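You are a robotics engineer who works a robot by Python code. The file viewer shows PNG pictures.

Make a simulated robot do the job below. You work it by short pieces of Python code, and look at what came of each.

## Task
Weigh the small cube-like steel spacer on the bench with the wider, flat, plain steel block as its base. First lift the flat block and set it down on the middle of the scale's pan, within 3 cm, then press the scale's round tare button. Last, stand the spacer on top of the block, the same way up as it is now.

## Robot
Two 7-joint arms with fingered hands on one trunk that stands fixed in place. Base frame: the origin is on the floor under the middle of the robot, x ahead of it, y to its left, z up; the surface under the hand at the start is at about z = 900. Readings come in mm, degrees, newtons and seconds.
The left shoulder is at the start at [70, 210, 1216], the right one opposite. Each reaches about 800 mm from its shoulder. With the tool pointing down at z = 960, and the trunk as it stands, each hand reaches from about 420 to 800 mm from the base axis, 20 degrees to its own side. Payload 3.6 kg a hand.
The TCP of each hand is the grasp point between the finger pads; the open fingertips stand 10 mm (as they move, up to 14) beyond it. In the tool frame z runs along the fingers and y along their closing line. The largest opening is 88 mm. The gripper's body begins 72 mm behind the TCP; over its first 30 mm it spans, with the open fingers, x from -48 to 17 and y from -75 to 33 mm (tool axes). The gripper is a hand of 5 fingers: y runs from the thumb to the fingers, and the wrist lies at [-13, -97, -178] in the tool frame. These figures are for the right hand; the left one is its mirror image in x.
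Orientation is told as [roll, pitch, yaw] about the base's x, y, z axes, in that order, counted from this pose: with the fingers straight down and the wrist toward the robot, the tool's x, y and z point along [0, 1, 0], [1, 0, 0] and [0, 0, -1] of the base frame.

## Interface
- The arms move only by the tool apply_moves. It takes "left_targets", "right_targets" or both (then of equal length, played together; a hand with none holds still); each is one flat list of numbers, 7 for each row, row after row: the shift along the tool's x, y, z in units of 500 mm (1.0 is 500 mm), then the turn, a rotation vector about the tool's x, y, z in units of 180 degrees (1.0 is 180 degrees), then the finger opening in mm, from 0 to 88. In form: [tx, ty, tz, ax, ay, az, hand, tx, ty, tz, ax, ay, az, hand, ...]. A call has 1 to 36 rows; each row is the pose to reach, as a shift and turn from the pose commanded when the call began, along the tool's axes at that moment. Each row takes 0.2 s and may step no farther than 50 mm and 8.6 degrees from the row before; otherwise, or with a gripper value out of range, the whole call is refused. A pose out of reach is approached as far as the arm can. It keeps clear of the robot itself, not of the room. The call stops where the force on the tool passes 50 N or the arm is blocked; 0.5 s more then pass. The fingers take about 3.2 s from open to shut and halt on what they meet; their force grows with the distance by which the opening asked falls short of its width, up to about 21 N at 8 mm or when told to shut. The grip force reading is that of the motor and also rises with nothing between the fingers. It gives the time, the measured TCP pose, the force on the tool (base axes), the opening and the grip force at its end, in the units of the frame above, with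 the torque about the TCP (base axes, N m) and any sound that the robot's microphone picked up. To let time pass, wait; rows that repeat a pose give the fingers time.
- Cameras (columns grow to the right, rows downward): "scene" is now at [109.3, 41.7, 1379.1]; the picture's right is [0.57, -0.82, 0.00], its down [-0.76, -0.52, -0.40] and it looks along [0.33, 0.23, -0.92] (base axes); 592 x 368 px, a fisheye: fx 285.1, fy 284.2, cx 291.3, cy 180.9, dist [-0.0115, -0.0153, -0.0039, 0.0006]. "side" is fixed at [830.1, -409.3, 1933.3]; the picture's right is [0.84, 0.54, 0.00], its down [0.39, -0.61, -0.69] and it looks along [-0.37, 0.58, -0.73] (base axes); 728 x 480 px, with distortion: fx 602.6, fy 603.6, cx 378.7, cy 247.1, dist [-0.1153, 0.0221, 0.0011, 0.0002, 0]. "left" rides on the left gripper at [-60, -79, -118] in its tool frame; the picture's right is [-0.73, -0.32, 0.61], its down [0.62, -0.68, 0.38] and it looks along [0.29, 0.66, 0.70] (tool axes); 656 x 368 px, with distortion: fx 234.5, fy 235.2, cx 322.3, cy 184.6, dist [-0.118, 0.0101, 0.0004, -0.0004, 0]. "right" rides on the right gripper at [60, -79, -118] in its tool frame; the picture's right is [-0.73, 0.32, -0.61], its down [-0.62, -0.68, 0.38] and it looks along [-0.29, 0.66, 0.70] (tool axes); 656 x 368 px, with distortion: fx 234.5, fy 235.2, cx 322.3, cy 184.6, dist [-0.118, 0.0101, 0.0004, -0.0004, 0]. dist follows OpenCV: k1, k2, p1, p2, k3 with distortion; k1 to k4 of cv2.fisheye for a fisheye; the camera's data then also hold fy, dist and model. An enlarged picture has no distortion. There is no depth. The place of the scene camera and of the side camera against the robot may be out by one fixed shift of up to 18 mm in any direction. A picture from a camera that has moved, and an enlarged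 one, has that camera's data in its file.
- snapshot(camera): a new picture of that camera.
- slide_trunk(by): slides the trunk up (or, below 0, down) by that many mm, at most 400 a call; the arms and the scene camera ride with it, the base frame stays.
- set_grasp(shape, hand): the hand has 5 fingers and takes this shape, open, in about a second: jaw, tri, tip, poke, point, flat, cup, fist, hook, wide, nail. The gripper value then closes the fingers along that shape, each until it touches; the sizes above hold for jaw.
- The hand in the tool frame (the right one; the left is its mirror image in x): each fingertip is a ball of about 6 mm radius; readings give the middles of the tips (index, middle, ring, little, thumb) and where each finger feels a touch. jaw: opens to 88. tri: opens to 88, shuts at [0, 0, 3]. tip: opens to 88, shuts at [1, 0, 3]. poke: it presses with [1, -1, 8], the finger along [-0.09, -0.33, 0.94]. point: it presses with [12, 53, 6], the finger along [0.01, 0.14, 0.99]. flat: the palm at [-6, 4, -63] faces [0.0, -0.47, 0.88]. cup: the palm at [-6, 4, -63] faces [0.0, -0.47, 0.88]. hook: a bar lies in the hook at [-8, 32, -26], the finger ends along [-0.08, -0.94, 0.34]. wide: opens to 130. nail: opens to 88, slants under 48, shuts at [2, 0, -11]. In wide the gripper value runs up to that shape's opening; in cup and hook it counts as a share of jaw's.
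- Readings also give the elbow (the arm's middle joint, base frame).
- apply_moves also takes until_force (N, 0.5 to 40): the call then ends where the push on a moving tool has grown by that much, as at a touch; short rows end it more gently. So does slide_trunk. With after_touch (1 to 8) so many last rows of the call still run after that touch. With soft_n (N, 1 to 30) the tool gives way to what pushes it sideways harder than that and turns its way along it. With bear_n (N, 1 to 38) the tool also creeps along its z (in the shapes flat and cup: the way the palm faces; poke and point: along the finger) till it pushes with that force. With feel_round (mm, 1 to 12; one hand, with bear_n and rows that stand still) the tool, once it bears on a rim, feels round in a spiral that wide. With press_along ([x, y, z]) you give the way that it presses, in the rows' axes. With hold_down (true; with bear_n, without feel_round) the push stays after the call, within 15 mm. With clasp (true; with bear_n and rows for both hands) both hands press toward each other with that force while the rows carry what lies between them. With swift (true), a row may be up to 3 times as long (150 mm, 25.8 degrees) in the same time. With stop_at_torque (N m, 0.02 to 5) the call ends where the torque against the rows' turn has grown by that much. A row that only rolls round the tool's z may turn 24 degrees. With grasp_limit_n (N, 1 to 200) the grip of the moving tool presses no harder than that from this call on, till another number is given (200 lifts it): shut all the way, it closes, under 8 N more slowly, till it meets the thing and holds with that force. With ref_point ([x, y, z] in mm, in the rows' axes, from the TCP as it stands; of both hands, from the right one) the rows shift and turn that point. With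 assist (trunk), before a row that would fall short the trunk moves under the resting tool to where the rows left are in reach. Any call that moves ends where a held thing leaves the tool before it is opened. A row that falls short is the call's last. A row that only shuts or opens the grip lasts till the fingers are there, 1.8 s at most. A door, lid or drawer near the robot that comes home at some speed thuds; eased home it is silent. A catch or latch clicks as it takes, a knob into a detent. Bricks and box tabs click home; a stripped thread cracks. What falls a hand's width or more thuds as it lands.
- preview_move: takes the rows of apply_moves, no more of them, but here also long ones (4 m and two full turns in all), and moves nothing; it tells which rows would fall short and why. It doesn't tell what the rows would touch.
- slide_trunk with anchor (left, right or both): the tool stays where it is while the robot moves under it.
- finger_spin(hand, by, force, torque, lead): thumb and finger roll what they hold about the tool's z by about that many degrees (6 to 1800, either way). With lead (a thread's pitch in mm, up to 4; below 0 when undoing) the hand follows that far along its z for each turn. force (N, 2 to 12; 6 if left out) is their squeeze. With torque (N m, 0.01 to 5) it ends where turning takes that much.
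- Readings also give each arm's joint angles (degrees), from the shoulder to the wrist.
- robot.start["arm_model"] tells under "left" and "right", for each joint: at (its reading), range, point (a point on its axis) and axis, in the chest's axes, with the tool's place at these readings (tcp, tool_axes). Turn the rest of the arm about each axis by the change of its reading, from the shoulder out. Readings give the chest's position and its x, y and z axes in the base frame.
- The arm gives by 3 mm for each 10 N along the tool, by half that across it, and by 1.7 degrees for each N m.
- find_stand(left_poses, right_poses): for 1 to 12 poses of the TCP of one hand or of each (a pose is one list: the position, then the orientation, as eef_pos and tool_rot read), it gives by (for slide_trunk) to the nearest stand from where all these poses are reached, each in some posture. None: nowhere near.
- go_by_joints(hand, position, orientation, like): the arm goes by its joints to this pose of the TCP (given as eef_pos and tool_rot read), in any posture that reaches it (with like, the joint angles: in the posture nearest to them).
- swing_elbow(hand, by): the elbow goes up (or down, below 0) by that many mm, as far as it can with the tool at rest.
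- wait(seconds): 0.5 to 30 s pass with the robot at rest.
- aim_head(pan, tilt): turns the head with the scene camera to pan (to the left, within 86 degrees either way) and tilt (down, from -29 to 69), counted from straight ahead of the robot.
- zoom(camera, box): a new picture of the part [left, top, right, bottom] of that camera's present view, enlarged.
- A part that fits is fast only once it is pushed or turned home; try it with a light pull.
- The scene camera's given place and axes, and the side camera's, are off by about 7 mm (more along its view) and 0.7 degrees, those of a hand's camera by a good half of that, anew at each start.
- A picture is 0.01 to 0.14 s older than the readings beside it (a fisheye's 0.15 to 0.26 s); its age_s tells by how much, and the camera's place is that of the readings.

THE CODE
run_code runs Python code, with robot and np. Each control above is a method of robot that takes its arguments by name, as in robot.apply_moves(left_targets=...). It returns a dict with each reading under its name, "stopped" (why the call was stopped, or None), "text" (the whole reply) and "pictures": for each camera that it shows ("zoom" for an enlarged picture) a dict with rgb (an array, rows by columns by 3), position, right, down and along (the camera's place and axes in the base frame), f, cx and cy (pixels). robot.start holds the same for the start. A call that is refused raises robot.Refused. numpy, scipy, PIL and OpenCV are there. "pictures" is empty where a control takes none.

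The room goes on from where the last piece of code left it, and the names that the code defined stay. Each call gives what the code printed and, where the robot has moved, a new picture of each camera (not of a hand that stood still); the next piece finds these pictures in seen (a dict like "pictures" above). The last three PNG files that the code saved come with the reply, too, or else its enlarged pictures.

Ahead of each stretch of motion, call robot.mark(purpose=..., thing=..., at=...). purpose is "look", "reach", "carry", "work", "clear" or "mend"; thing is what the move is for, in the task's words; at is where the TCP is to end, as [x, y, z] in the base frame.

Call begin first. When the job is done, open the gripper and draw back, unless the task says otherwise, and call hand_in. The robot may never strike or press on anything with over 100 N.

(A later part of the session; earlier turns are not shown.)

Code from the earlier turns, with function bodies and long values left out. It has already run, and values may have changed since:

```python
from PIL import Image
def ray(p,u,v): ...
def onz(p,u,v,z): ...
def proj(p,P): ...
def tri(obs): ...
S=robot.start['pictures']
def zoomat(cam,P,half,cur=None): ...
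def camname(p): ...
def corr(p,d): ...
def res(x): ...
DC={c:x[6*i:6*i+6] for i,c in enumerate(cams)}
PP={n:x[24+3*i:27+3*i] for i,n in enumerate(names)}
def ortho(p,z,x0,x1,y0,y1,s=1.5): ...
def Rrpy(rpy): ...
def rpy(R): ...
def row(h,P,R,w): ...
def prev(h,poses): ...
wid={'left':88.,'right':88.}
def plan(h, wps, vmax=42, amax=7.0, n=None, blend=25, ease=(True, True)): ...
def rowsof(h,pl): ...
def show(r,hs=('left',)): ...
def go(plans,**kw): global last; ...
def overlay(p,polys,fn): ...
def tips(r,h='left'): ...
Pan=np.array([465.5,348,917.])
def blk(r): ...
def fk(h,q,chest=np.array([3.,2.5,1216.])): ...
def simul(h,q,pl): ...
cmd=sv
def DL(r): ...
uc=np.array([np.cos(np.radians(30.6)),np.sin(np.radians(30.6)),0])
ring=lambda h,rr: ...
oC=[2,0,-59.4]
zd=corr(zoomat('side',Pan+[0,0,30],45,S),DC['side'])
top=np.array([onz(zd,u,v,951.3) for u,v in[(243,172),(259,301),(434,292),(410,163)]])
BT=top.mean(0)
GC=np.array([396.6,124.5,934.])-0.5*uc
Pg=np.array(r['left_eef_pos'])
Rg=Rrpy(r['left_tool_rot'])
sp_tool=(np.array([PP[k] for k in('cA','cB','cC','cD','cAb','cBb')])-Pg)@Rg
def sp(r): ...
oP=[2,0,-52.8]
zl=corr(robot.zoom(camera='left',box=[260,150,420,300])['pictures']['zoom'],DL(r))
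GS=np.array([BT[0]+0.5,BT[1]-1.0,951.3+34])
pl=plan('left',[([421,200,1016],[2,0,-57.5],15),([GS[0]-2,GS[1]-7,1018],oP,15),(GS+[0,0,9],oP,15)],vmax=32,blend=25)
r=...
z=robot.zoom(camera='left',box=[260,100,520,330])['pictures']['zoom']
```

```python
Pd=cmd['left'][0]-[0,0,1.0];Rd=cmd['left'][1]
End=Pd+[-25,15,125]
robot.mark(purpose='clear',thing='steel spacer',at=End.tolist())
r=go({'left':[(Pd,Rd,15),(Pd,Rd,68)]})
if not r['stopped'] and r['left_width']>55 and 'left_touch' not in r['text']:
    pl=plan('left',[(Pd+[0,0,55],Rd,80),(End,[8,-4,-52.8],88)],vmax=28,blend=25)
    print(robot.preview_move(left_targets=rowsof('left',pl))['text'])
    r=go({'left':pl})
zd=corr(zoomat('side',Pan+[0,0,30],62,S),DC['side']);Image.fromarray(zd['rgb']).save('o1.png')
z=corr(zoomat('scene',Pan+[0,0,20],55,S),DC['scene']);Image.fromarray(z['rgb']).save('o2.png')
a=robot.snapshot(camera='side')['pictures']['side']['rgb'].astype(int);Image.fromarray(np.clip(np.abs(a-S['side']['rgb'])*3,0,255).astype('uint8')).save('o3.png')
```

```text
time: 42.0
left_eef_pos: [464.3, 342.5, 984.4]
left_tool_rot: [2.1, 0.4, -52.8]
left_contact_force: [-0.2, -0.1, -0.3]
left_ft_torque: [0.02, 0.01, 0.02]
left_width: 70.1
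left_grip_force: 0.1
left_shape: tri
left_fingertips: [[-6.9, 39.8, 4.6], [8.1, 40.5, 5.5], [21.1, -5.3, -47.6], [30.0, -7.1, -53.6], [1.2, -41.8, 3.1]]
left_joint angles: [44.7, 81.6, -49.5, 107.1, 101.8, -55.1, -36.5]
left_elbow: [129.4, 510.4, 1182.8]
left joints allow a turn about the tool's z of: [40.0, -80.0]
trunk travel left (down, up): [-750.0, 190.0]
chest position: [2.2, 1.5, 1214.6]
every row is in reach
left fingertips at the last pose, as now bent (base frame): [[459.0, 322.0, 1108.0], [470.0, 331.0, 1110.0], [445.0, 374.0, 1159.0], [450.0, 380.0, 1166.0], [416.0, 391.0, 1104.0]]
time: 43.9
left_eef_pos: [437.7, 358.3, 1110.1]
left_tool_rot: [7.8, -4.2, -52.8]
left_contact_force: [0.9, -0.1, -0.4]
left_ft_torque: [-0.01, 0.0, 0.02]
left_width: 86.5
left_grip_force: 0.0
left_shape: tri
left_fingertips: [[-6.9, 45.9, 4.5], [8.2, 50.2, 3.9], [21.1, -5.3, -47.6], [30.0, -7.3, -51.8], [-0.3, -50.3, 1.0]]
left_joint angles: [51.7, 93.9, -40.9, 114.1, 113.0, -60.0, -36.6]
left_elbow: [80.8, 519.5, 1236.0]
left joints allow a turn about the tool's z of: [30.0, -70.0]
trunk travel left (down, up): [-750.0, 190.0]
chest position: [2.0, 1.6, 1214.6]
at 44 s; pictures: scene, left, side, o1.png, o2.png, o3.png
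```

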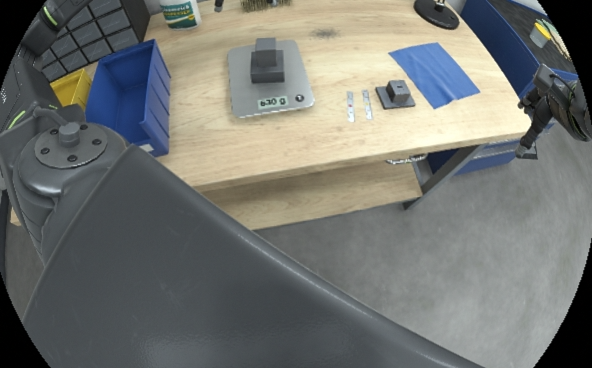

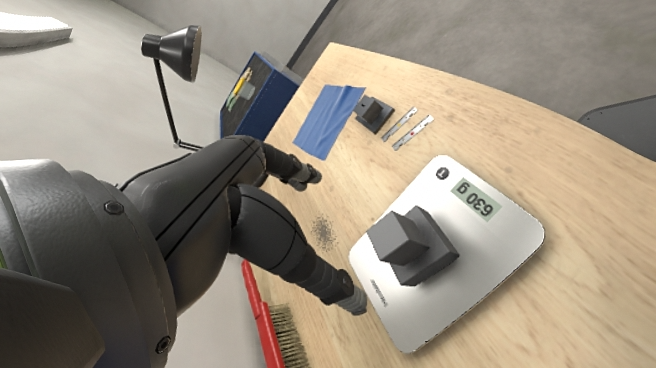

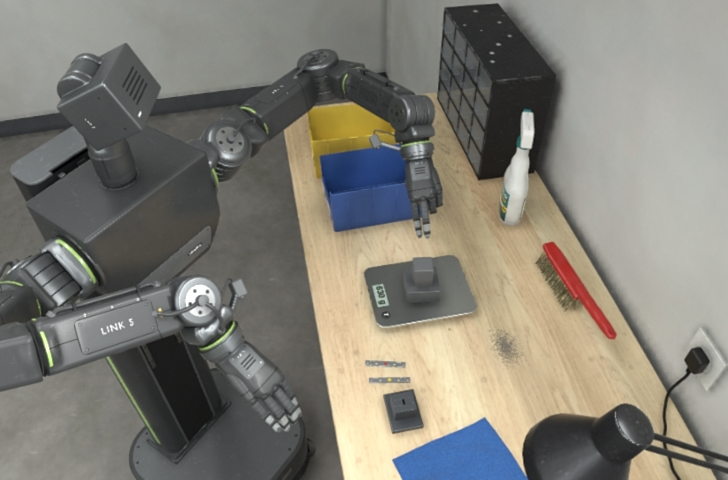

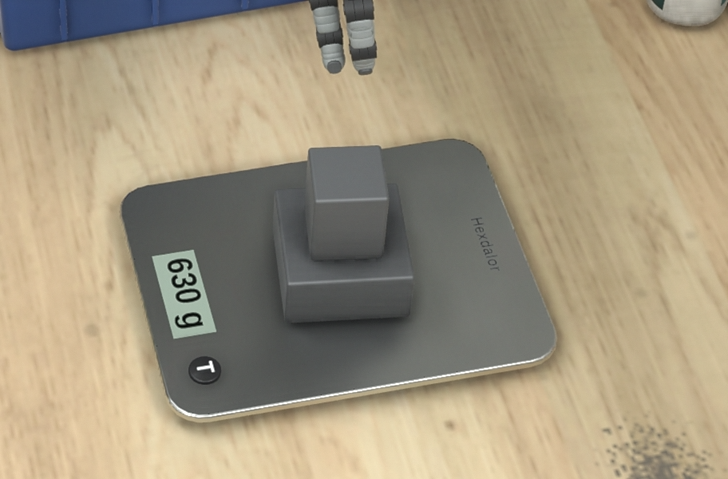

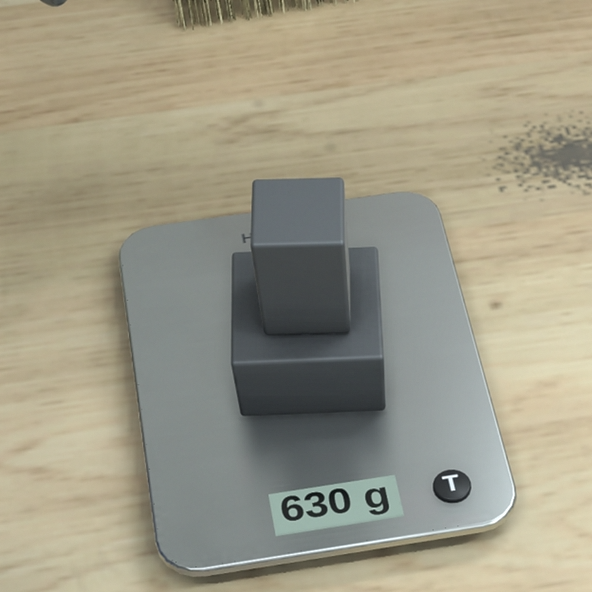

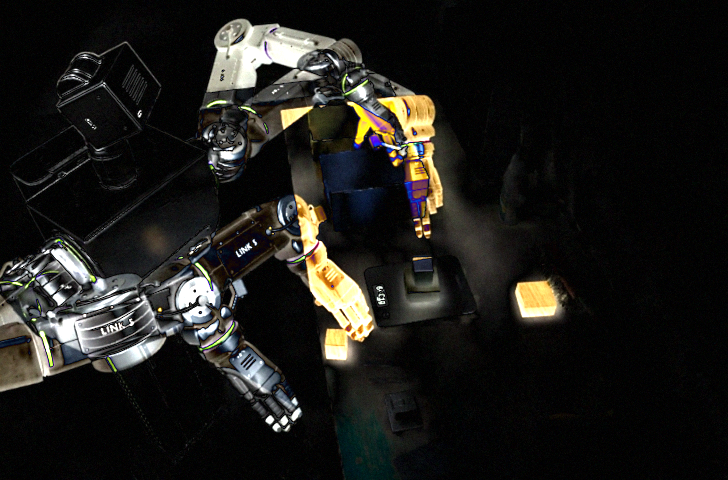

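Request:
hand_in()

```text
Handed in.
```

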